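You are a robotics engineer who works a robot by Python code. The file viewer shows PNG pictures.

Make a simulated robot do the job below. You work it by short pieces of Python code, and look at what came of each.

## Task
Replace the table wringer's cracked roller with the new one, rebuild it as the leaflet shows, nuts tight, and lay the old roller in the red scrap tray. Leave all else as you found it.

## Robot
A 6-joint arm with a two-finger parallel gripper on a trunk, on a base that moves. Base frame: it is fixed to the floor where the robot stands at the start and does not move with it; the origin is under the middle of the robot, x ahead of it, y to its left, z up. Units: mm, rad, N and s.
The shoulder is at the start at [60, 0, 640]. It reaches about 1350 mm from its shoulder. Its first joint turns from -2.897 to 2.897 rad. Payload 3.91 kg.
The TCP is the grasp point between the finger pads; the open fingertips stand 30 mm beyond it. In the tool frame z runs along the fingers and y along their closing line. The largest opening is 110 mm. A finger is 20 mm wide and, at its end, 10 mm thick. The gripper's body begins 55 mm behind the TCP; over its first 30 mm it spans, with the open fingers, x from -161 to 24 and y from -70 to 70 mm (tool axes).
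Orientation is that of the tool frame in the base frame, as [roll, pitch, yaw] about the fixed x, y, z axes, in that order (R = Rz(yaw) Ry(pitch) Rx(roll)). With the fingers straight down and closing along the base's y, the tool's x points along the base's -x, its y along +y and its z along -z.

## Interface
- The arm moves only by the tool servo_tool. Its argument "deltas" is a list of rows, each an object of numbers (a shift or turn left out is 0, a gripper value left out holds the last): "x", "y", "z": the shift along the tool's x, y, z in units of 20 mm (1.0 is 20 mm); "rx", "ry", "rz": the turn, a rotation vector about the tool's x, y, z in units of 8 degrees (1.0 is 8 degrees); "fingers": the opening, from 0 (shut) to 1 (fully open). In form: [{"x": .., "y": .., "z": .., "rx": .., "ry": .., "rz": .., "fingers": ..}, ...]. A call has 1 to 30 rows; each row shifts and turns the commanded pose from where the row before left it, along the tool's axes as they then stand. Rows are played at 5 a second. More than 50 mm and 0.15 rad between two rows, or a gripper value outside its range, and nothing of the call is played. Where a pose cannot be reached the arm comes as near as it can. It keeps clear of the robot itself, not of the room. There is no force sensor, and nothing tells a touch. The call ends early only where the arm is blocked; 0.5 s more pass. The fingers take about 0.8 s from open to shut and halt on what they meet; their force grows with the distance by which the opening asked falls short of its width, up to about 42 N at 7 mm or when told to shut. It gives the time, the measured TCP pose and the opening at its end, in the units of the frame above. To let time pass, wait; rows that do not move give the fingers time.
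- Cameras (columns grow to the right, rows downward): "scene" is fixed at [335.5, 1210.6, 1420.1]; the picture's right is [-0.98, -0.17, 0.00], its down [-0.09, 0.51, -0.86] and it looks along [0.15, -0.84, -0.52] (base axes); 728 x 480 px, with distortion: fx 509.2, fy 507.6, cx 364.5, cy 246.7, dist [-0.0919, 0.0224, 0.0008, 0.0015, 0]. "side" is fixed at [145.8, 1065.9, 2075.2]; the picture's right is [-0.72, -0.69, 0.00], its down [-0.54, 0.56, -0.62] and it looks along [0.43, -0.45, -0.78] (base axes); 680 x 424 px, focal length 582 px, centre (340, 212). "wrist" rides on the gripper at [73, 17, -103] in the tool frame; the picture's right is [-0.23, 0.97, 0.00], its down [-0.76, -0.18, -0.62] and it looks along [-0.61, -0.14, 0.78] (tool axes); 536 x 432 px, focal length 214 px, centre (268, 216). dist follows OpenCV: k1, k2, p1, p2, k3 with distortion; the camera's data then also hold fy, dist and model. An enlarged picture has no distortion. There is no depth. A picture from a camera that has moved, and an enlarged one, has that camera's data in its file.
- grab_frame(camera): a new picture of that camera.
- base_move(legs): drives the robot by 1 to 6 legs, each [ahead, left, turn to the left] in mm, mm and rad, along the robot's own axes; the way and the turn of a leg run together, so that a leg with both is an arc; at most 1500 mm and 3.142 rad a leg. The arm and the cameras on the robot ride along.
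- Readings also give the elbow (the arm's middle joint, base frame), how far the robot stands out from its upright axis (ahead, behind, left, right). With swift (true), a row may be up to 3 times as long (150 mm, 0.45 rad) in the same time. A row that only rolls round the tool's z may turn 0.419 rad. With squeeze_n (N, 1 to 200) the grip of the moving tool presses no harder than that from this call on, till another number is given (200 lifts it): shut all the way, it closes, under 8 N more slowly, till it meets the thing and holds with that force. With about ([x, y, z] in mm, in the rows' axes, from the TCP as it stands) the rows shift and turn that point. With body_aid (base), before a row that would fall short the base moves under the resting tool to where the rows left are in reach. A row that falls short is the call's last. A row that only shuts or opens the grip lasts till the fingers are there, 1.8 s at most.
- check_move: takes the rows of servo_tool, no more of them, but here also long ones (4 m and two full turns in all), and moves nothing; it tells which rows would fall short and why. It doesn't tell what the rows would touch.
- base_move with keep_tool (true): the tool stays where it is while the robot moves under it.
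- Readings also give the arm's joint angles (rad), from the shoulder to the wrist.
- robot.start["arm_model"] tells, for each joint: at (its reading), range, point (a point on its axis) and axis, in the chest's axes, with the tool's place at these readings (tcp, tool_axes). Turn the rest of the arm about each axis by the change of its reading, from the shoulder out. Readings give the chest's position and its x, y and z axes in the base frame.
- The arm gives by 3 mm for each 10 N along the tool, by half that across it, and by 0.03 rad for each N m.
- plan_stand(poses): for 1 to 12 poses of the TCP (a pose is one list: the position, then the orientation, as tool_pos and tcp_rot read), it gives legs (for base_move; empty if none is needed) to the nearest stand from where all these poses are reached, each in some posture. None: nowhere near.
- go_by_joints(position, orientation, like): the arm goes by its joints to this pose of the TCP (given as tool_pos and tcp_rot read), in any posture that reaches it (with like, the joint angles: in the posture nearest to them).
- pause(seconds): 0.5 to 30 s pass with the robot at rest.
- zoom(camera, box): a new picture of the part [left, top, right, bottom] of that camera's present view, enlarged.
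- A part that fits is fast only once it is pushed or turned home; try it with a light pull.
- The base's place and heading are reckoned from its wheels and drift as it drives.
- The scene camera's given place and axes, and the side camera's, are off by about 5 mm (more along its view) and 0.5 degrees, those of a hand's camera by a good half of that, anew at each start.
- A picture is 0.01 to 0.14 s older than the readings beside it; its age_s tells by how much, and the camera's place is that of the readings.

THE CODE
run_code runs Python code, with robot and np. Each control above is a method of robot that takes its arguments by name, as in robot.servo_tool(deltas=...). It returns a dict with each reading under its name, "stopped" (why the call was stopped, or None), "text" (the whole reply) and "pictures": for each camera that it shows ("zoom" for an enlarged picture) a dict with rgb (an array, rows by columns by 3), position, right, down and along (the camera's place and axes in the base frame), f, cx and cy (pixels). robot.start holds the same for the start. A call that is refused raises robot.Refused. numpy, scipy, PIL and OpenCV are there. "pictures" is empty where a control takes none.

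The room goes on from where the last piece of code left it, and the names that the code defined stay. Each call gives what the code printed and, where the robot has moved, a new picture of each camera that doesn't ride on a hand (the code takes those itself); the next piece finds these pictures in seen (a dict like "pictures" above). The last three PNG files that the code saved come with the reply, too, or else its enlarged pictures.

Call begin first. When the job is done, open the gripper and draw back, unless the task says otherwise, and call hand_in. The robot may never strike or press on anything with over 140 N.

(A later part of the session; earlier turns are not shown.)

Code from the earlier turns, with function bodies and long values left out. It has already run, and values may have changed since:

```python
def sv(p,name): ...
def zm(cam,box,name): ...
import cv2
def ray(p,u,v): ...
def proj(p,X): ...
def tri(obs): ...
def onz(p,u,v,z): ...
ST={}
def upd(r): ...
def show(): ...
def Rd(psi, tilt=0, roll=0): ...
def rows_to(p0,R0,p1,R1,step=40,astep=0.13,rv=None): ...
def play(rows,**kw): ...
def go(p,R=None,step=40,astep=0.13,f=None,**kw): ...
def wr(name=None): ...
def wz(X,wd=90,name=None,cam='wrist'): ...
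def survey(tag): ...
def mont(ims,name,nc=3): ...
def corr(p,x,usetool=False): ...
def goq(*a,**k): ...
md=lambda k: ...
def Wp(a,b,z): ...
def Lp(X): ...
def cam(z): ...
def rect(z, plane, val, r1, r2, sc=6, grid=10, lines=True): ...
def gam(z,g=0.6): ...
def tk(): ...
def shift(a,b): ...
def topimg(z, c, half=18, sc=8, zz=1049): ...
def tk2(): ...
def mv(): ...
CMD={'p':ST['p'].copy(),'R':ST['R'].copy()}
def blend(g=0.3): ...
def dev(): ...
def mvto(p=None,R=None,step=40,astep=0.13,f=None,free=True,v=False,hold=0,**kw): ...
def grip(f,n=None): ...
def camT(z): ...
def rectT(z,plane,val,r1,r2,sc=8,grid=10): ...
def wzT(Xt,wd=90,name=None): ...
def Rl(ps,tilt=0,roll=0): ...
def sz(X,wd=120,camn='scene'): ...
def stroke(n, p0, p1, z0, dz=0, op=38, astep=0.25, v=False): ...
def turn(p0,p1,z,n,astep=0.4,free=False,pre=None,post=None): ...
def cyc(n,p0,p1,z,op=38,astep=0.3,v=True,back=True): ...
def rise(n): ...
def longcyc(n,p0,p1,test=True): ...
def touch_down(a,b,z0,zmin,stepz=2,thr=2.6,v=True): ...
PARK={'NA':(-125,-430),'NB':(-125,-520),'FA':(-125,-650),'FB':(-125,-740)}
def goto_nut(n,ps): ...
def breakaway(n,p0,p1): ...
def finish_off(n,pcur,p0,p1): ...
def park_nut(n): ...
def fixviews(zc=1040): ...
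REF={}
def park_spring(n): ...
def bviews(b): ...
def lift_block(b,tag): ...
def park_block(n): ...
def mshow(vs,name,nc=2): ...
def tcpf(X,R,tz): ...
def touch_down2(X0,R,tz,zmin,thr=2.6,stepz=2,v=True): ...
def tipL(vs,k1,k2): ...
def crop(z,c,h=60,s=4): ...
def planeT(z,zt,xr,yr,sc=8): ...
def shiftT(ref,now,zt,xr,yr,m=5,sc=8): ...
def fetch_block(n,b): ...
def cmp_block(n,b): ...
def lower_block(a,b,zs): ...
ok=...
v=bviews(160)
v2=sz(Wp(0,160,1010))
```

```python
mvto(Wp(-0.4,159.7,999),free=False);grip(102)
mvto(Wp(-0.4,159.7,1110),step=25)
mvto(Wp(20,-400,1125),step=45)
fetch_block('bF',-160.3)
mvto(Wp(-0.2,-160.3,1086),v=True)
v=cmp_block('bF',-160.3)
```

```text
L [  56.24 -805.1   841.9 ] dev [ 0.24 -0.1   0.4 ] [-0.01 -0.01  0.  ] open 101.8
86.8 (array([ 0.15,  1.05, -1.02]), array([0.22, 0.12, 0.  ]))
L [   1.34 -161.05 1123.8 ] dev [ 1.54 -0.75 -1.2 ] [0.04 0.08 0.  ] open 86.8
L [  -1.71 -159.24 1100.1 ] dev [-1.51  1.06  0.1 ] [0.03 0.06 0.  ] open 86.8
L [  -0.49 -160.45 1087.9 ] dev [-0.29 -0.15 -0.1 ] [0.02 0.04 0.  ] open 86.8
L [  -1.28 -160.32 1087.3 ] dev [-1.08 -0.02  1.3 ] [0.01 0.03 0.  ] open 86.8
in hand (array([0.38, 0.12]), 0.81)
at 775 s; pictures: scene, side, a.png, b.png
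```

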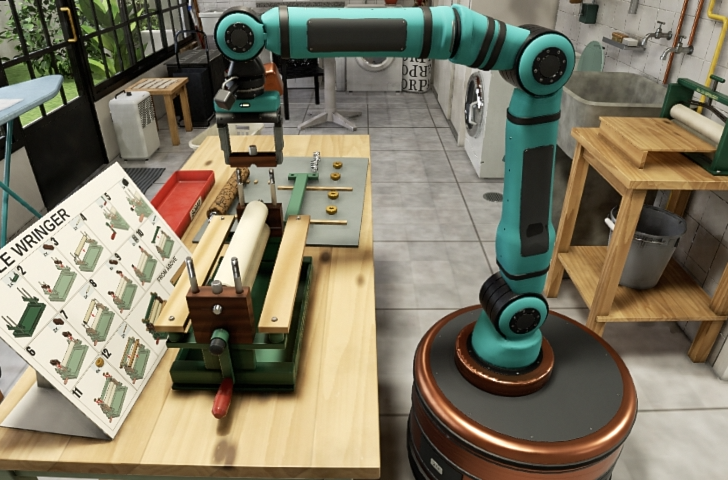

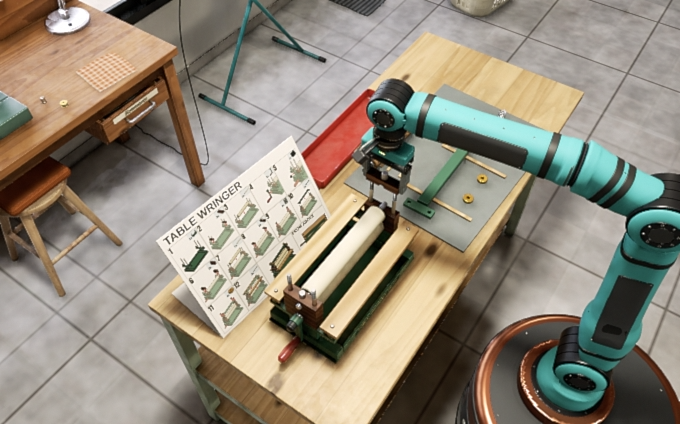

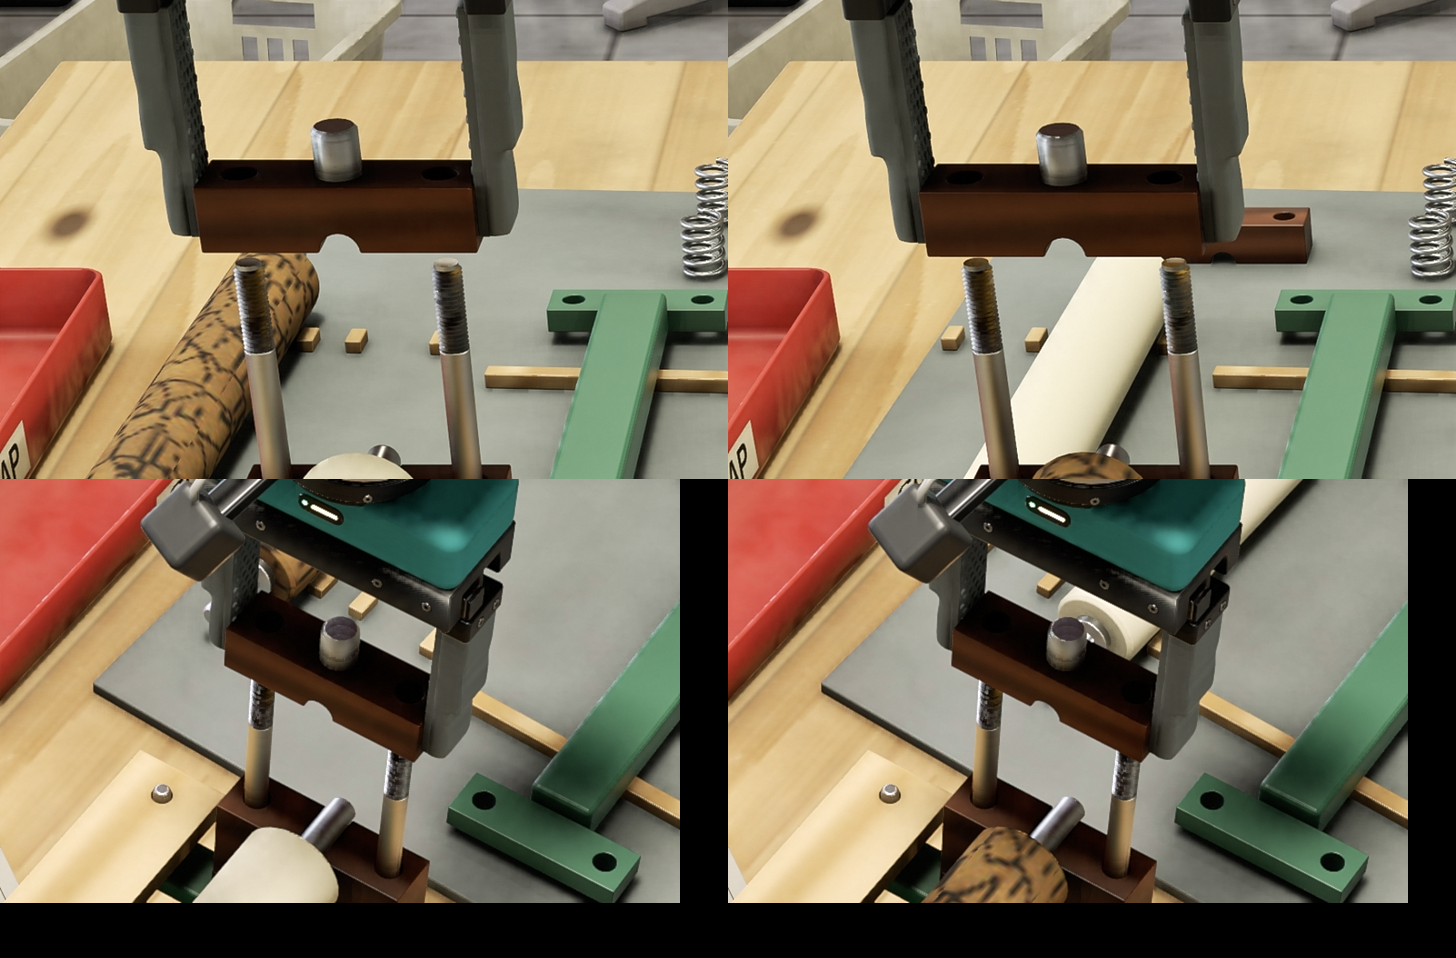

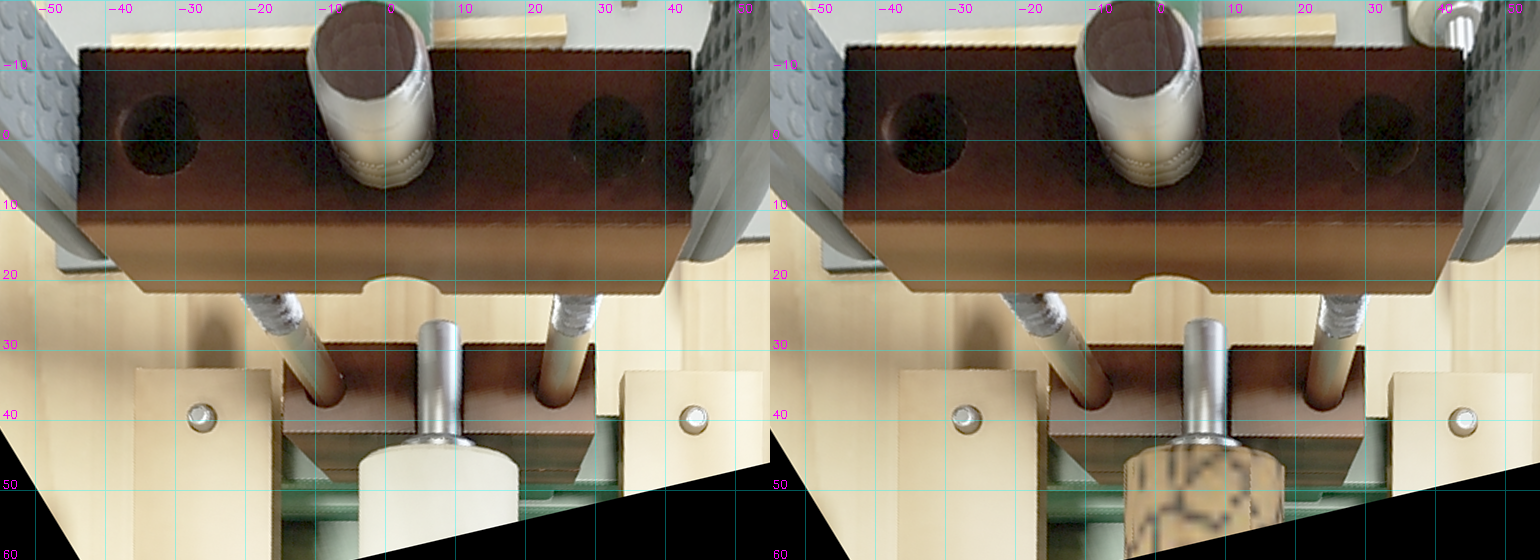

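```python
ok=lower_block(0,-160.5,(1082,1079,1076,1072,1066));print(ok)
if ok: ok=lower_block(-0.2,-160.5,(1056,1046,1036,1026));print(ok)
if ok: ok=lower_block(-0.2,-160.5,(1016,1010,1006,1003,1001,999,997));print(ok)
v=bviews(-160.3);v2=sz(Wp(0,-160,1010))
mshow([v[0],REF['bF0'][0],v2,REF['sprF24'][1]],'a.png')
```

```text
L [  -0.54 -161.35 1082.7 ] dev [-0.54 -0.85  0.7 ] [0.01 0.19 0.  ] open 86.8
L [  -0.73 -161.93 1080.3 ] dev [-0.73 -1.43  1.3 ] [0.01 0.08 0.  ] open 86.8
L [  -2.48 -160.83 1077.9 ] dev [-2.48 -0.33  1.9 ] [0.12 0.08 0.  ] open 86.8
L [  -0.42 -161.88 1072.5 ] dev [-0.42 -1.38  0.5 ] [0.12 0.08 0.  ] open 86.8
L [  -0.82 -161.81 1066.4 ] dev [-0.82 -1.31  0.4 ] [0.01 0.08 0.  ] open 86.8
True
L [  -0.98 -160.98 1056.8 ] dev [-0.78 -0.48  0.8 ] [ 0.12 -0.04  0.06] open 86.8
L [  -0.73 -162.54 1047.8 ] dev [-0.53 -2.04  1.8 ] [ 0.18 -0.04  0.06] open 86.8
L [  -0.83 -162.52 1047.6 ] dev [-0.63 -2.02 11.6 ] [ 0.12 -0.22 -0.  ] open 86.8
False
at 781 s; pictures: scene, side, a.png
```

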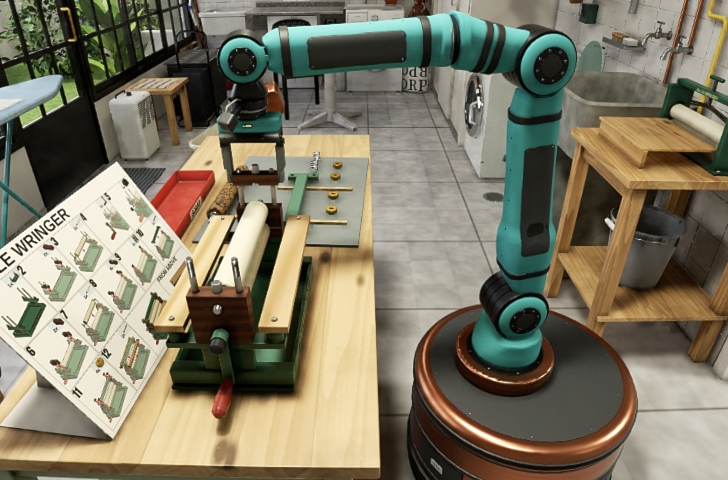

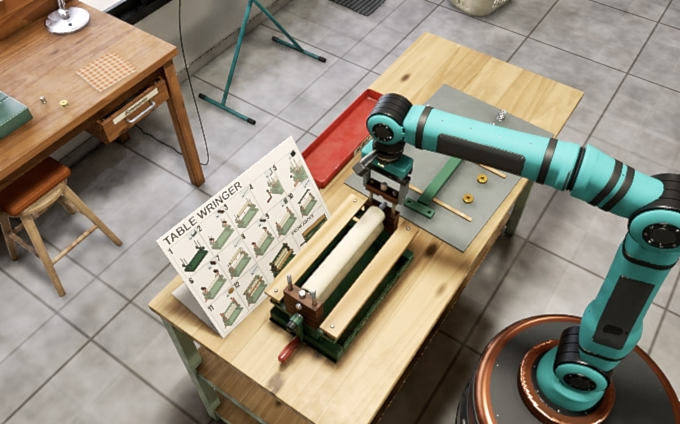

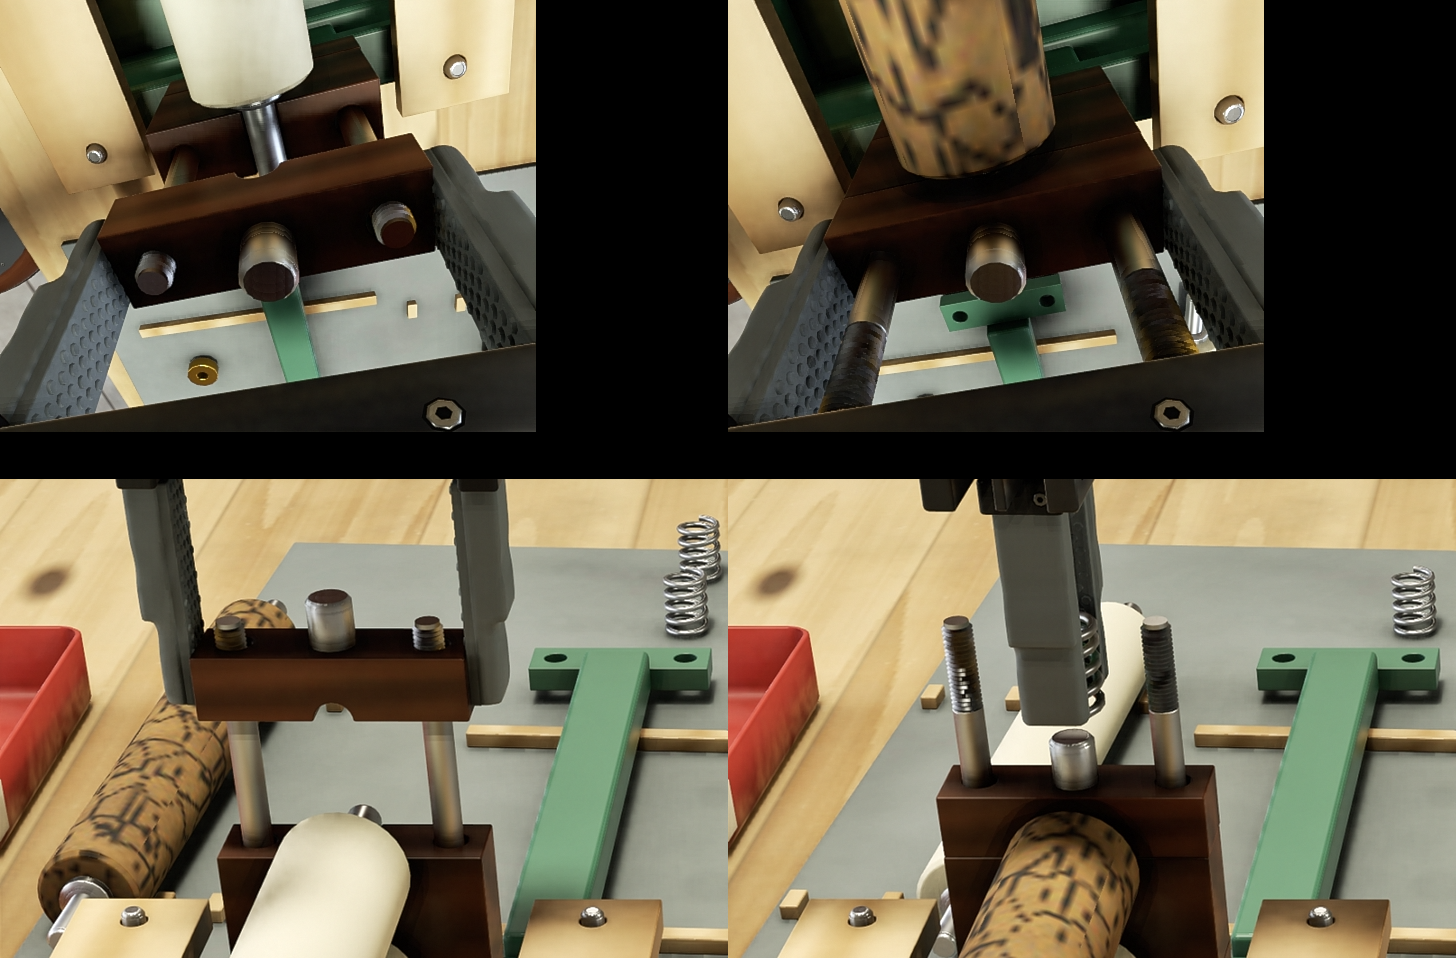

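```python
mvto(Wp(-0.2,-160.5,1051),step=5,free=False,v=True)
mvto(Wp(0.1,-159.3,1051),free=False,v=True)
ok=lower_block(0.1,-159.3,(1048,1045,1042,1038));print(ok)
v=bviews(-160.3)
mont([rectT(gam(v[0],0.5),'z',10,(-55,55),(-20,30),sc=8)],'a.png',1)
```

```text
L [  -0.6  -161.14 1051.5 ] dev [-0.4  -0.64  0.5 ] [ 0.01 -0.04  0.  ] open 86.8
L [  -1.71 -160.45 1050.6 ] dev [-1.81 -1.15 -0.4 ] [-0.05  0.08  0.  ] open 86.8
L [  -1.27 -159.   1047.7 ] dev [-1.37  0.3  -0.3 ] [0.01 0.08 0.  ] open 86.8
L [  -1.47 -158.97 1047.4 ] dev [-1.57  0.33  2.4 ] [-0.05 -0.33 -0.06] open 86.8
L [  -1.57 -158.96 1047.4 ] dev [-1.67  0.34  5.4 ] [-0.05 -0.33 -0.06] open 86.8
False
at 784 s; pictures: scene, side, a.png
```

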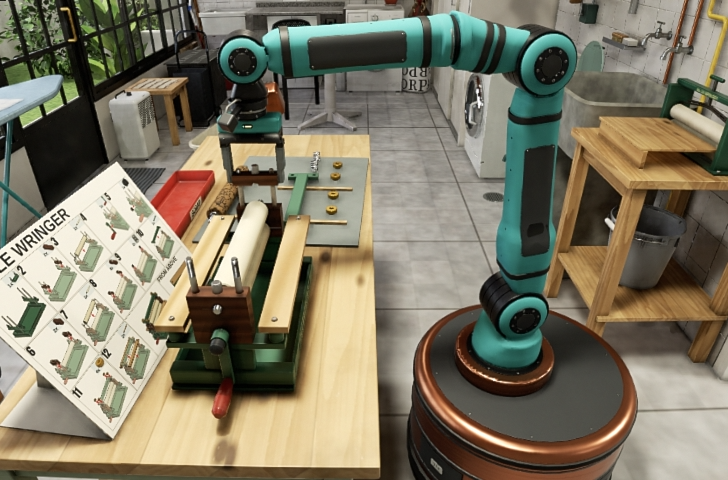

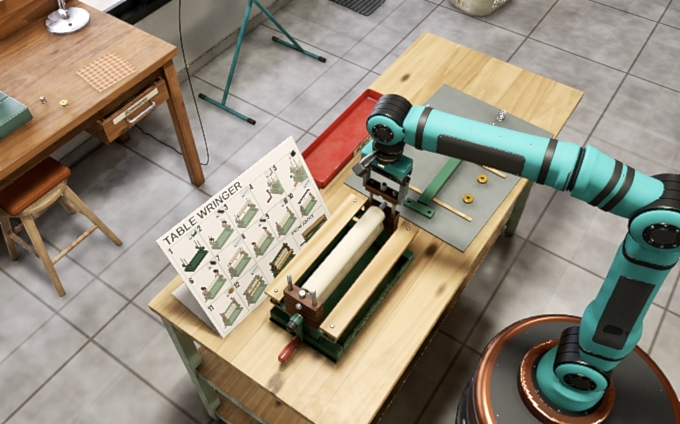

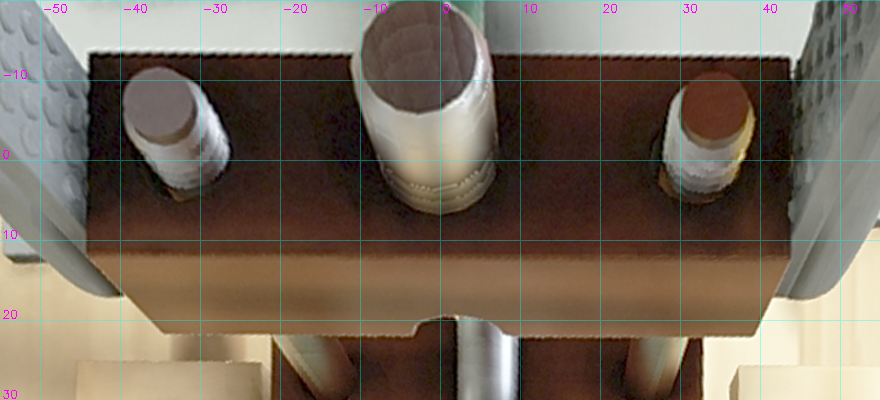

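```python
mvto(Wp(0.1,-159.3,1052),step=5,free=False,v=True)
mvto(Wp(1.3,-159.5,1052),free=False,v=True)
ok=lower_block(1.3,-159.5,(1048,1045,1042,1038));print(ok)
v=bviews(-160.3)
mont([rectT(gam(v[0],0.5),'z',10,(-55,55),(-20,30),sc=8)],'a.png',1)
```

```text
L [   0.66 -160.23 1050.8 ] dev [ 0.56 -0.93 -1.2 ] [-0.05 -0.04  0.06] open 86.8
L [   1.18 -160.11 1051.7 ] dev [-0.12 -0.61 -0.3 ] [0.01 0.08 0.06] open 86.8
L [   0.36 -159.57 1048.8 ] dev [-0.94 -0.07  0.8 ] [ 0.01 -0.04  0.06] open 86.8
L [   0.3  -159.97 1048.6 ] dev [-1.   -0.47  3.6 ] [ 0.12 -0.22  0.06] open 86.8
False
at 786 s; pictures: scene, side, a.png
```

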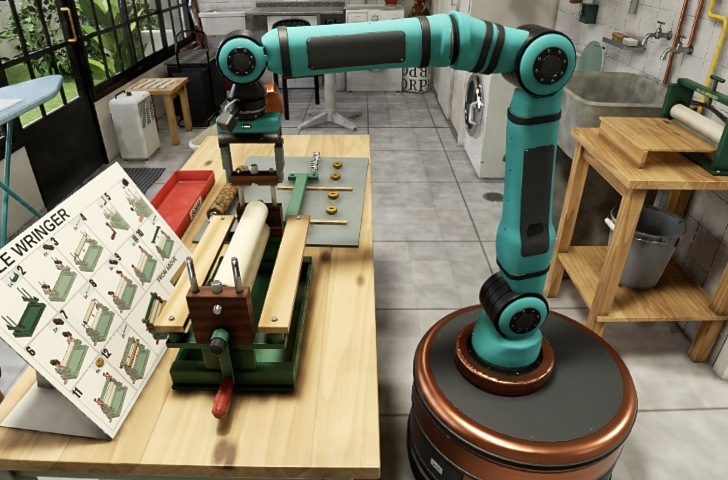

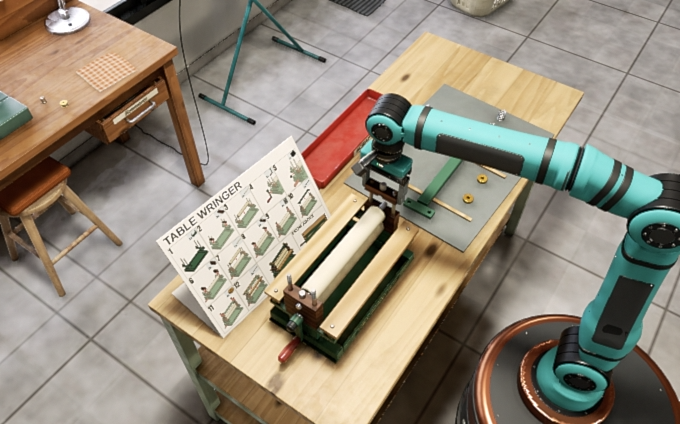

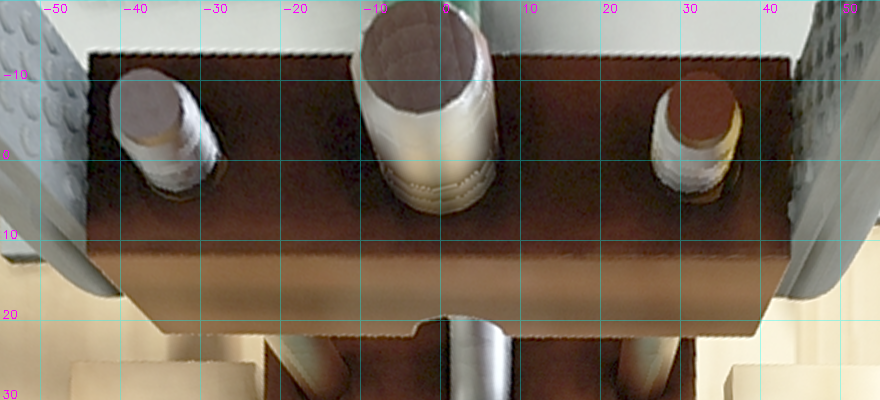

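```python
def wiggle(a,b,z,ps=-90,r=1.3,yaw=0.0,thr=1.2):
    z0=ST['p'][2]
    for k,(da,db,dy) in enumerate([(0,1,0),(0,-1,0),(0,0,1),(0,0,-1),(-1,0,0),(-1,1,0),(1,1,0),(1,-1,0),(-1,-1,0)]):
        if dy and not yaw: continue
        d=mvto(Wp(a+r*da,b+r*db,z),Rl(ps+dy*yaw),free=False)
        print((da,db,dy),Lp(ST['p']),d[0],d[1])
        if ST['p'][2]<z0-1.8 and d[0][2]<thr+0.8: return (a+r*da,b+r*db,ps+dy*yaw)
    return None
res=wiggle(0.8,-159.8,1045,yaw=1.0);print(res)
```

```text
(0, 1, 0) [   0.3  -159.97 1048.6 ] [-0.5  -1.47  3.6 ] [ 0.17 -0.03 -0.05]
(0, -1, 0) [   0.25 -161.48 1044.7 ] [-0.55 -0.38 -0.3 ] [ 0.    0.03 -0.11]
(0.8, -161.10000000000002, -90.0)
at 787 s; pictures: scene, side
```

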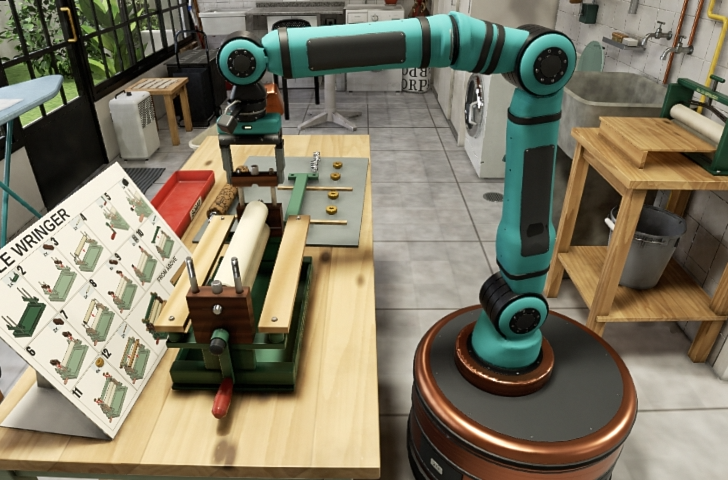

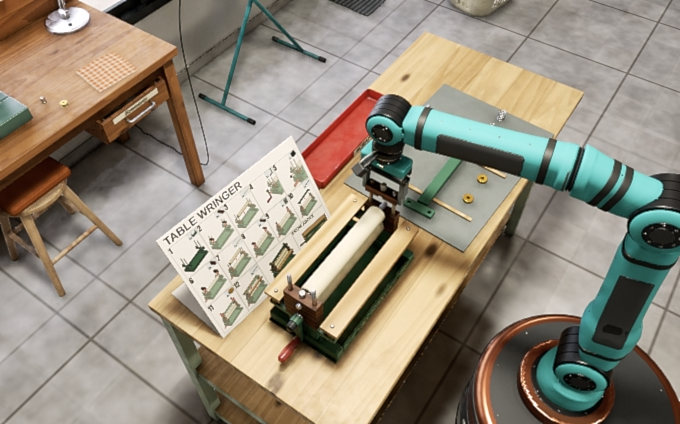

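```python
ok=lower_block(0.4,-160.6,(1041,1036,1031,1026,1021,1016,1011,1007,1004,1001,999,997));print(ok)
v=bviews(-160.3);v2=sz(Wp(0,-160,1010))
mshow([v[0],REF['bF0'][0],v2,REF['sprF24'][1]],'a.png')
```

```text
L [   0.13 -160.35 1042.6 ] dev [-0.27  0.25  1.6 ] [-0.11 -0.09 -0.11] open 86.8
L [  -0.42 -161.88 1036.2 ] dev [-0.82 -1.28  0.2 ] [-0.   -0.09 -0.11] open 86.8
L [   0.05 -160.84 1032.  ] dev [-0.35 -0.24  1.  ] [-0.   -0.09 -0.11] open 86.8
L [   0.21 -162.39 1026.2 ] dev [-0.19 -1.79  0.2 ] [-0.   -0.09 -0.11] open 86.8
L [   0.95 -162.2  1022.9 ] dev [ 0.55 -1.6   1.9 ] [-0.   -0.09 -0.11] open 86.8
L [  -1.08 -161.57 1017.8 ] dev [-1.48 -0.97  1.8 ] [-0.   -0.21 -0.05] open 86.8
L [  -0.28 -160.99 1012.3 ] dev [-0.68 -0.39  1.3 ] [-0.   -0.15 -0.05] open 86.8
L [   0.04 -160.94 1007.6 ] dev [-0.36 -0.34  0.6 ] [-0.   -0.15 -0.05] open 86.8
L [   0.43 -161.   1003.8 ] dev [ 0.03 -0.4  -0.2 ] [-0.11 -0.15 -0.11] open 86.8
L [  -1.69 -160.96 1001.9 ] dev [-2.09 -0.36  0.9 ] [-0.06 -0.21 -0.17] open 86.8
L [   0.25 -162.09  999.6 ] dev [-0.15 -1.49  0.6 ] [-0.06 -0.15 -0.17] open 86.8
L [   0.25 -162.09  999.5 ] dev [-0.15 -1.49  2.5 ] [-0.   -0.26 -0.11] open 86.8
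True
at 794 s; pictures: scene, side, a.png
```

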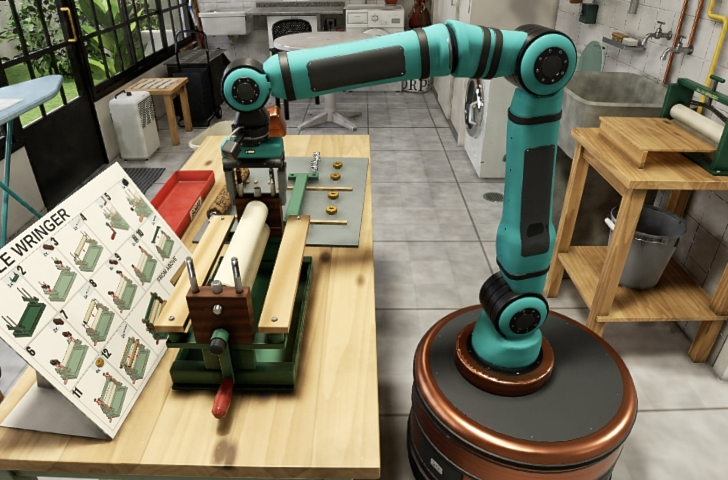

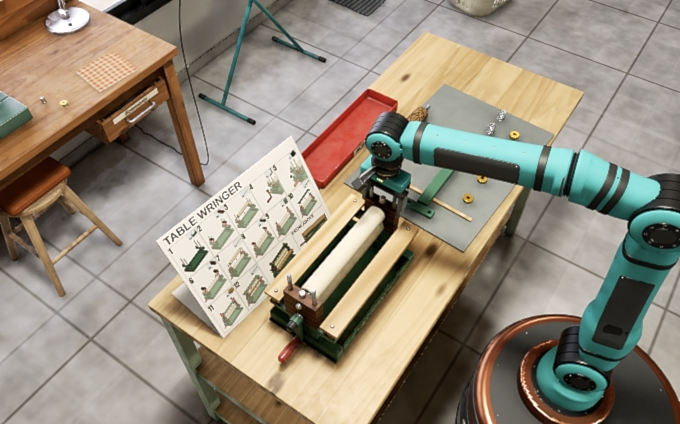

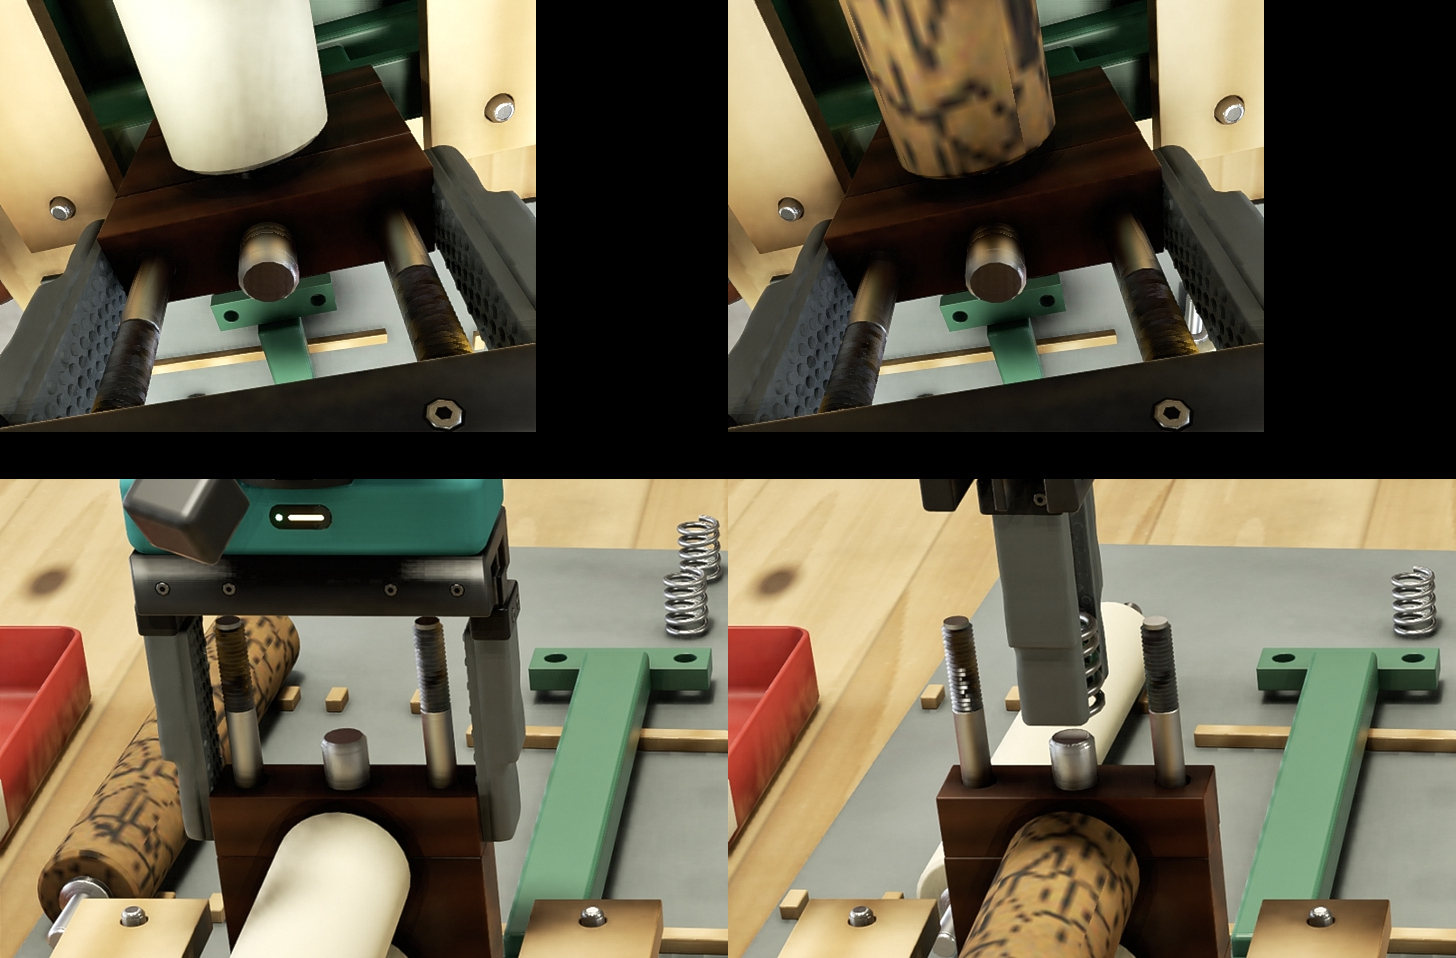

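```python
mvto(Wp(0.2,-160.6,999),free=False);grip(102)
mvto(Wp(0.2,-160.6,1110),step=25)
def fetch_spring(n,b):
    a0,b0=PARK[n]
    mvto(Wp(a0,b0,1100),Rl(0),f=38,step=45)
    mvto(Wp(a0,b0,900),step=40)
    mvto(Wp(a0,b0,872),step=15);mvto(Wp(a0,b0,842),step=10);mvto(Wp(a0,b0,842),v=True)
    print(grip(0,25),dev())
    mvto(Wp(a0,b0,865),step=8,free=False)
    mvto(Wp(a0,b0,1115),step=40)
    mvto(Wp(0,b,1115),step=40,v=True)
    mvto(Wp(0,b,1065),step=15,v=True)
    mvto(Wp(0,b,1046),step=8,v=True);mvto(Wp(0,b,1046),v=True)
def cmp_spring(tag,b):
    z=wzT([0,0,15],100);s=sz(Wp(0,b,1010));r=REF[tag+'24']
    print('in hand',shiftT(r[0],z,3,(-12,12),(-10,10),m=4))
    mont([z['rgb'],r[0]['rgb'],s['rgb'],r[1]['rgb']],'a.png',2)
fetch_spring('sN',160);cmp_spring('sprN',160)
```

```text
L [ -54.87 -720.78  842.2 ] dev [ 0.13 -0.78  0.2 ] [-0.   -0.03  0.  ] open 38.2
22.6 (array([-1.06, -0.16, -0.76]), array([ 0.18,  0.09, -0.17]))
L [   2.2   161.59 1112.4 ] dev [ 2.2   1.59 -2.6 ] [-0.23  0.07 -0.12] open 22.6
L [   0.75  160.81 1063.2 ] dev [ 0.75  0.81 -1.8 ] [-0.16  0.05 -0.08] open 22.6
L [   0.47  160.96 1046.  ] dev [0.47 0.96 0.  ] [-0.11  0.03 -0.06] open 22.6
L [   0.47  160.96 1046.  ] dev [0.47 0.96 0.  ] [-0.08  0.02 -0.04] open 22.6
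in hand (array([-1.,  0.]), 0.87)
at 818 s; pictures: scene, side, a.png
```

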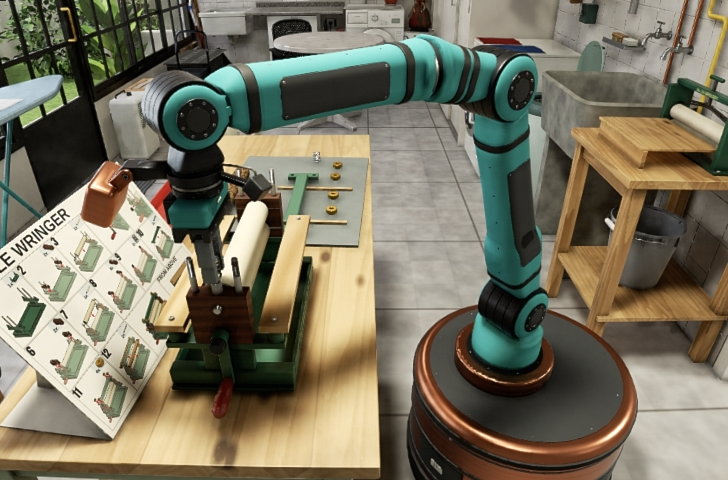

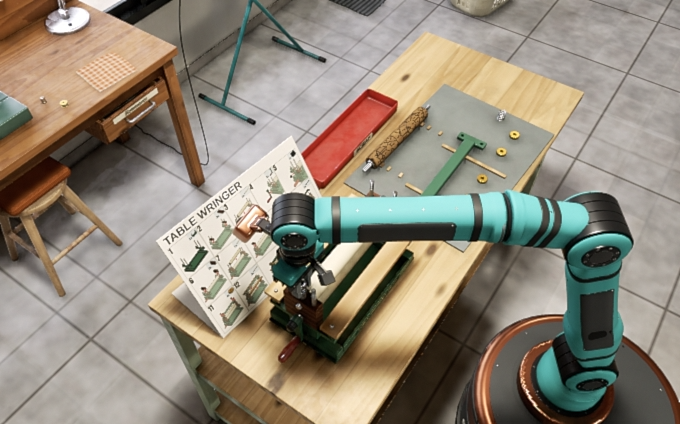

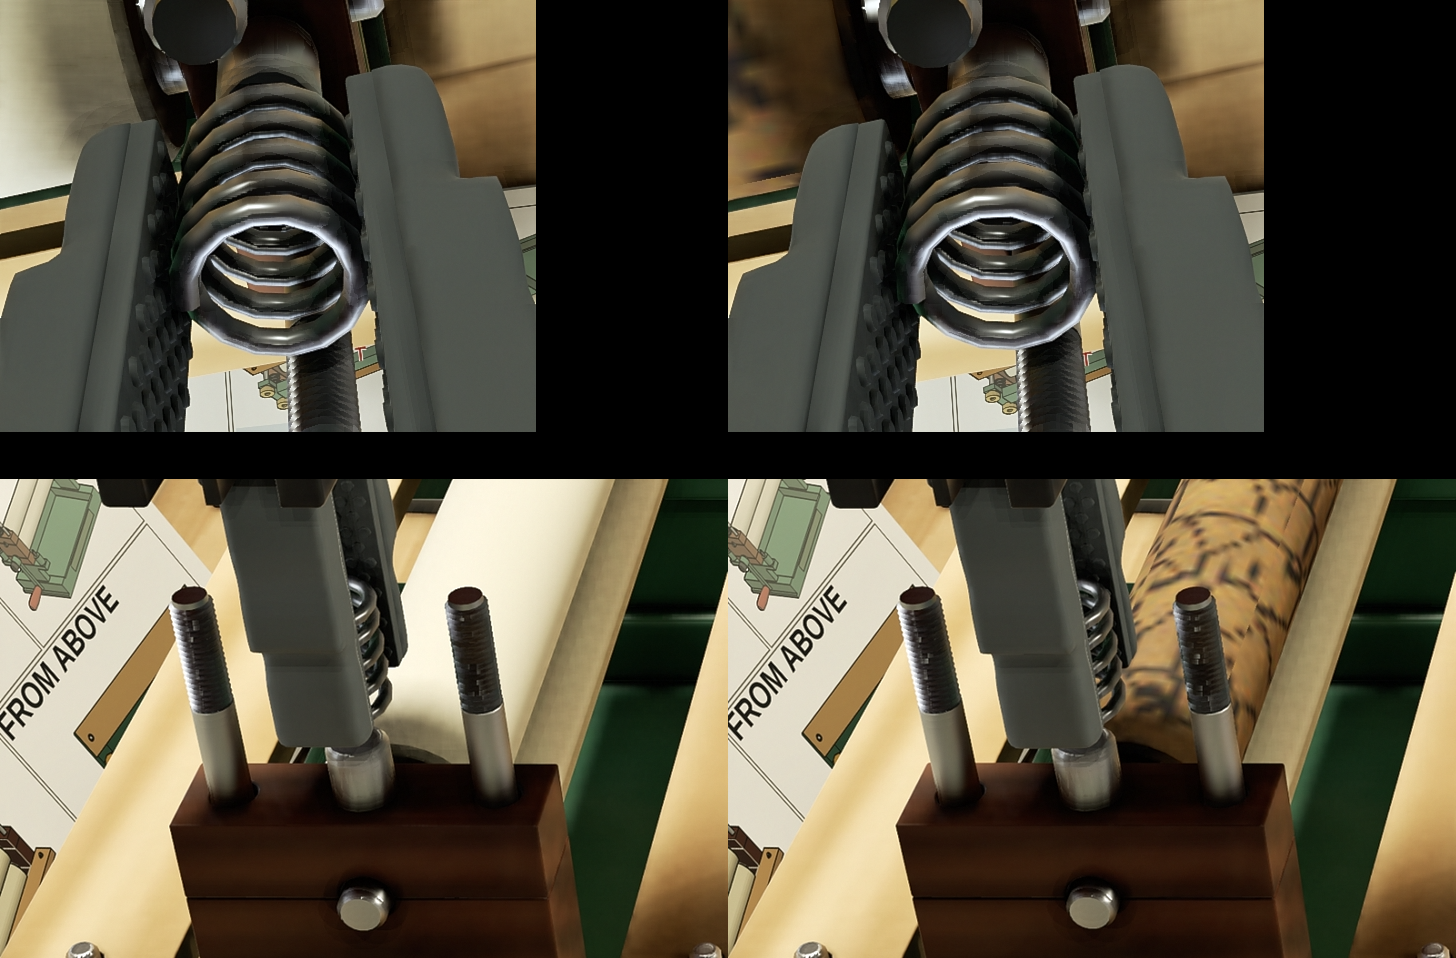

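```python
def lower_spring(a,b):
    for z in (1042,1039,1036,1033,1029,1025,1022,1020,1018):
        d=mvto(Wp(a,b,z),step=4,free=False,v=True)
        if d[0][2]>2.7: break
    return ST['p'][2]
zc=lower_spring(-0.7,160);print(zc)
z=wzT([0,0,15],100);s=sz(Wp(0,160,1010));r=REF['sprN']
mont([z['rgb'],r[0]['rgb'],s['rgb'],r[1]['rgb']],'a.png',2)
```

```text
L [  -1.41  159.95 1042.  ] dev [-0.71 -0.05  0.  ] [-0.05  0.02 -0.03] open 22.6
L [   0.42  158.13 1040.4 ] dev [ 1.12 -1.87  1.4 ] [-0.05  0.02 -0.03] open 22.6
L [  -0.4   158.67 1036.4 ] dev [ 0.3  -1.33  0.4 ] [-0.05  0.02 -0.03] open 22.6
L [  -1.03  159.18 1033.8 ] dev [-0.33 -0.82  0.8 ] [-0.05  0.02 -0.03] open 22.6
L [   0.03  160.73 1028.9 ] dev [ 0.73  0.73 -0.1 ] [-0.05  0.02 -0.03] open 22.6
L [  -1.31  159.32 1026.1 ] dev [-0.61 -0.68  1.1 ] [-0.05  0.02 -0.03] open 22.6
L [  -0.9   159.36 1023.4 ] dev [-0.2  -0.64  1.4 ] [-0.05  0.02 -0.03] open 22.6
L [  -0.92  159.26 1023.1 ] dev [-0.22 -0.74  3.1 ] [-0.05  0.02 -0.03] open 22.6
1023.1
at 822 s; pictures: scene, side, a.png
```

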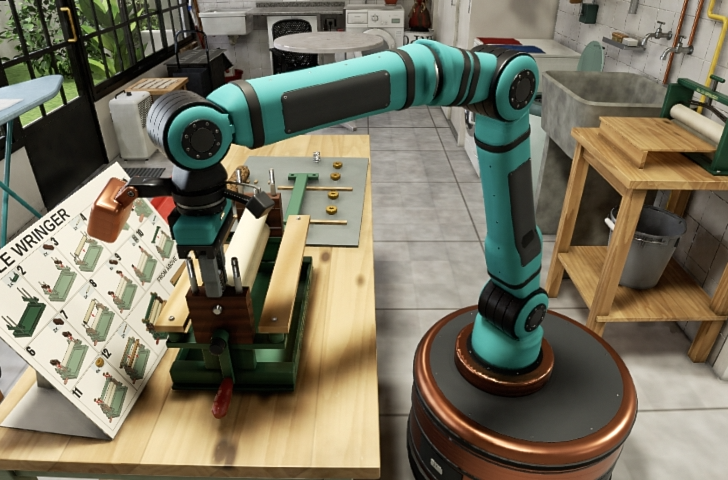

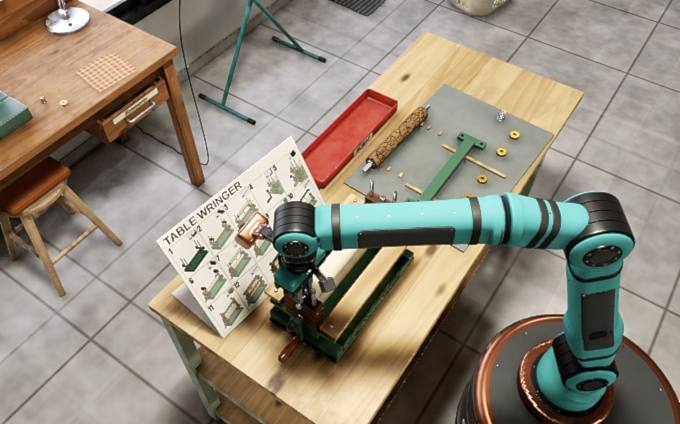

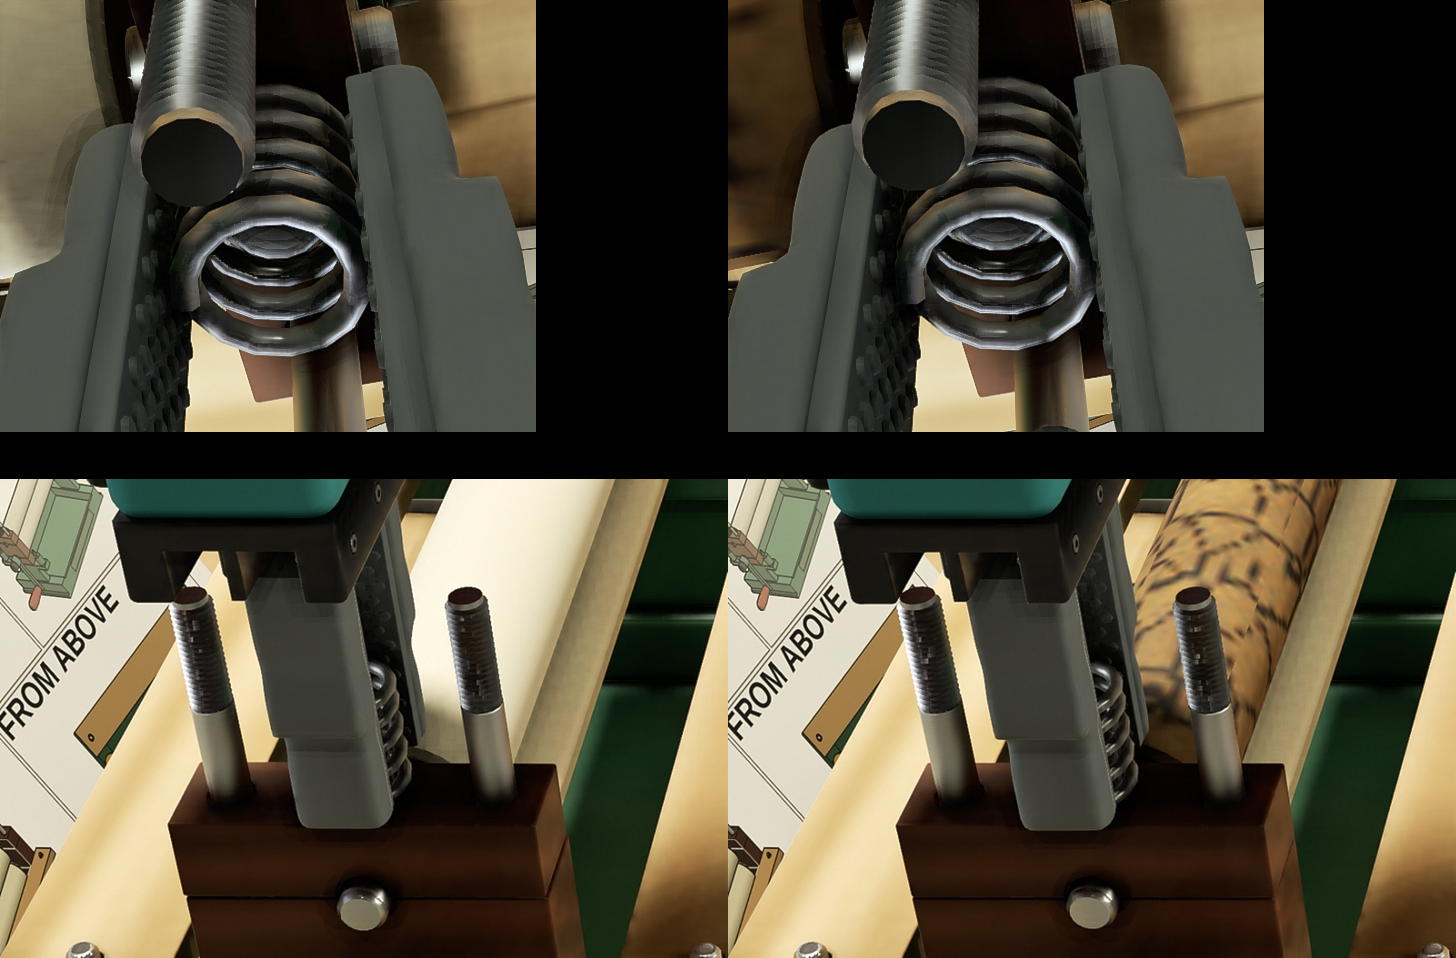

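```python
mvto(Wp(-0.5,160.2,1022),free=False);grip(38)
mvto(Wp(-0.5,160.2,1060),step=12);mvto(Wp(-0.5,160.2,1115),step=30)
s0=sz(Wp(0,160,1010));sv(s0,'b.png')
mvto(Wp(-30,-400,1115),step=45)
fetch_spring('sF',-160);cmp_spring('sprF',-160)
```

```text
L [ -54.7  -796.39  842.2 ] dev [ 0.3  -1.39  0.2 ] [ 0.1   0.   -0.02] open 37.7
22.7 (array([ 0.52, -0.92,  0.44]), array([ 0.24,  0.17, -0.07]))
L [   0.2 -156.2 1114.2] dev [ 0.2  3.8 -0.8] [ 0.06  0.06 -0.05] open 22.6
L [  -1.5  -159.17 1064.3 ] dev [-1.5   0.83 -0.7 ] [ 0.04  0.16 -0.04] open 22.6
L [  -1.07 -160.25 1044.7 ] dev [-1.07 -0.25 -1.3 ] [ 0.03  0.11 -0.02] open 22.6
L [  -0.4  -159.25 1047.1 ] dev [-0.4   0.75  1.1 ] [ 0.02 -0.04 -0.02] open 22.6
in hand (array([-1.12, -0.12]), 0.87)
at 847 s; pictures: scene, side, b.png, a.png
```

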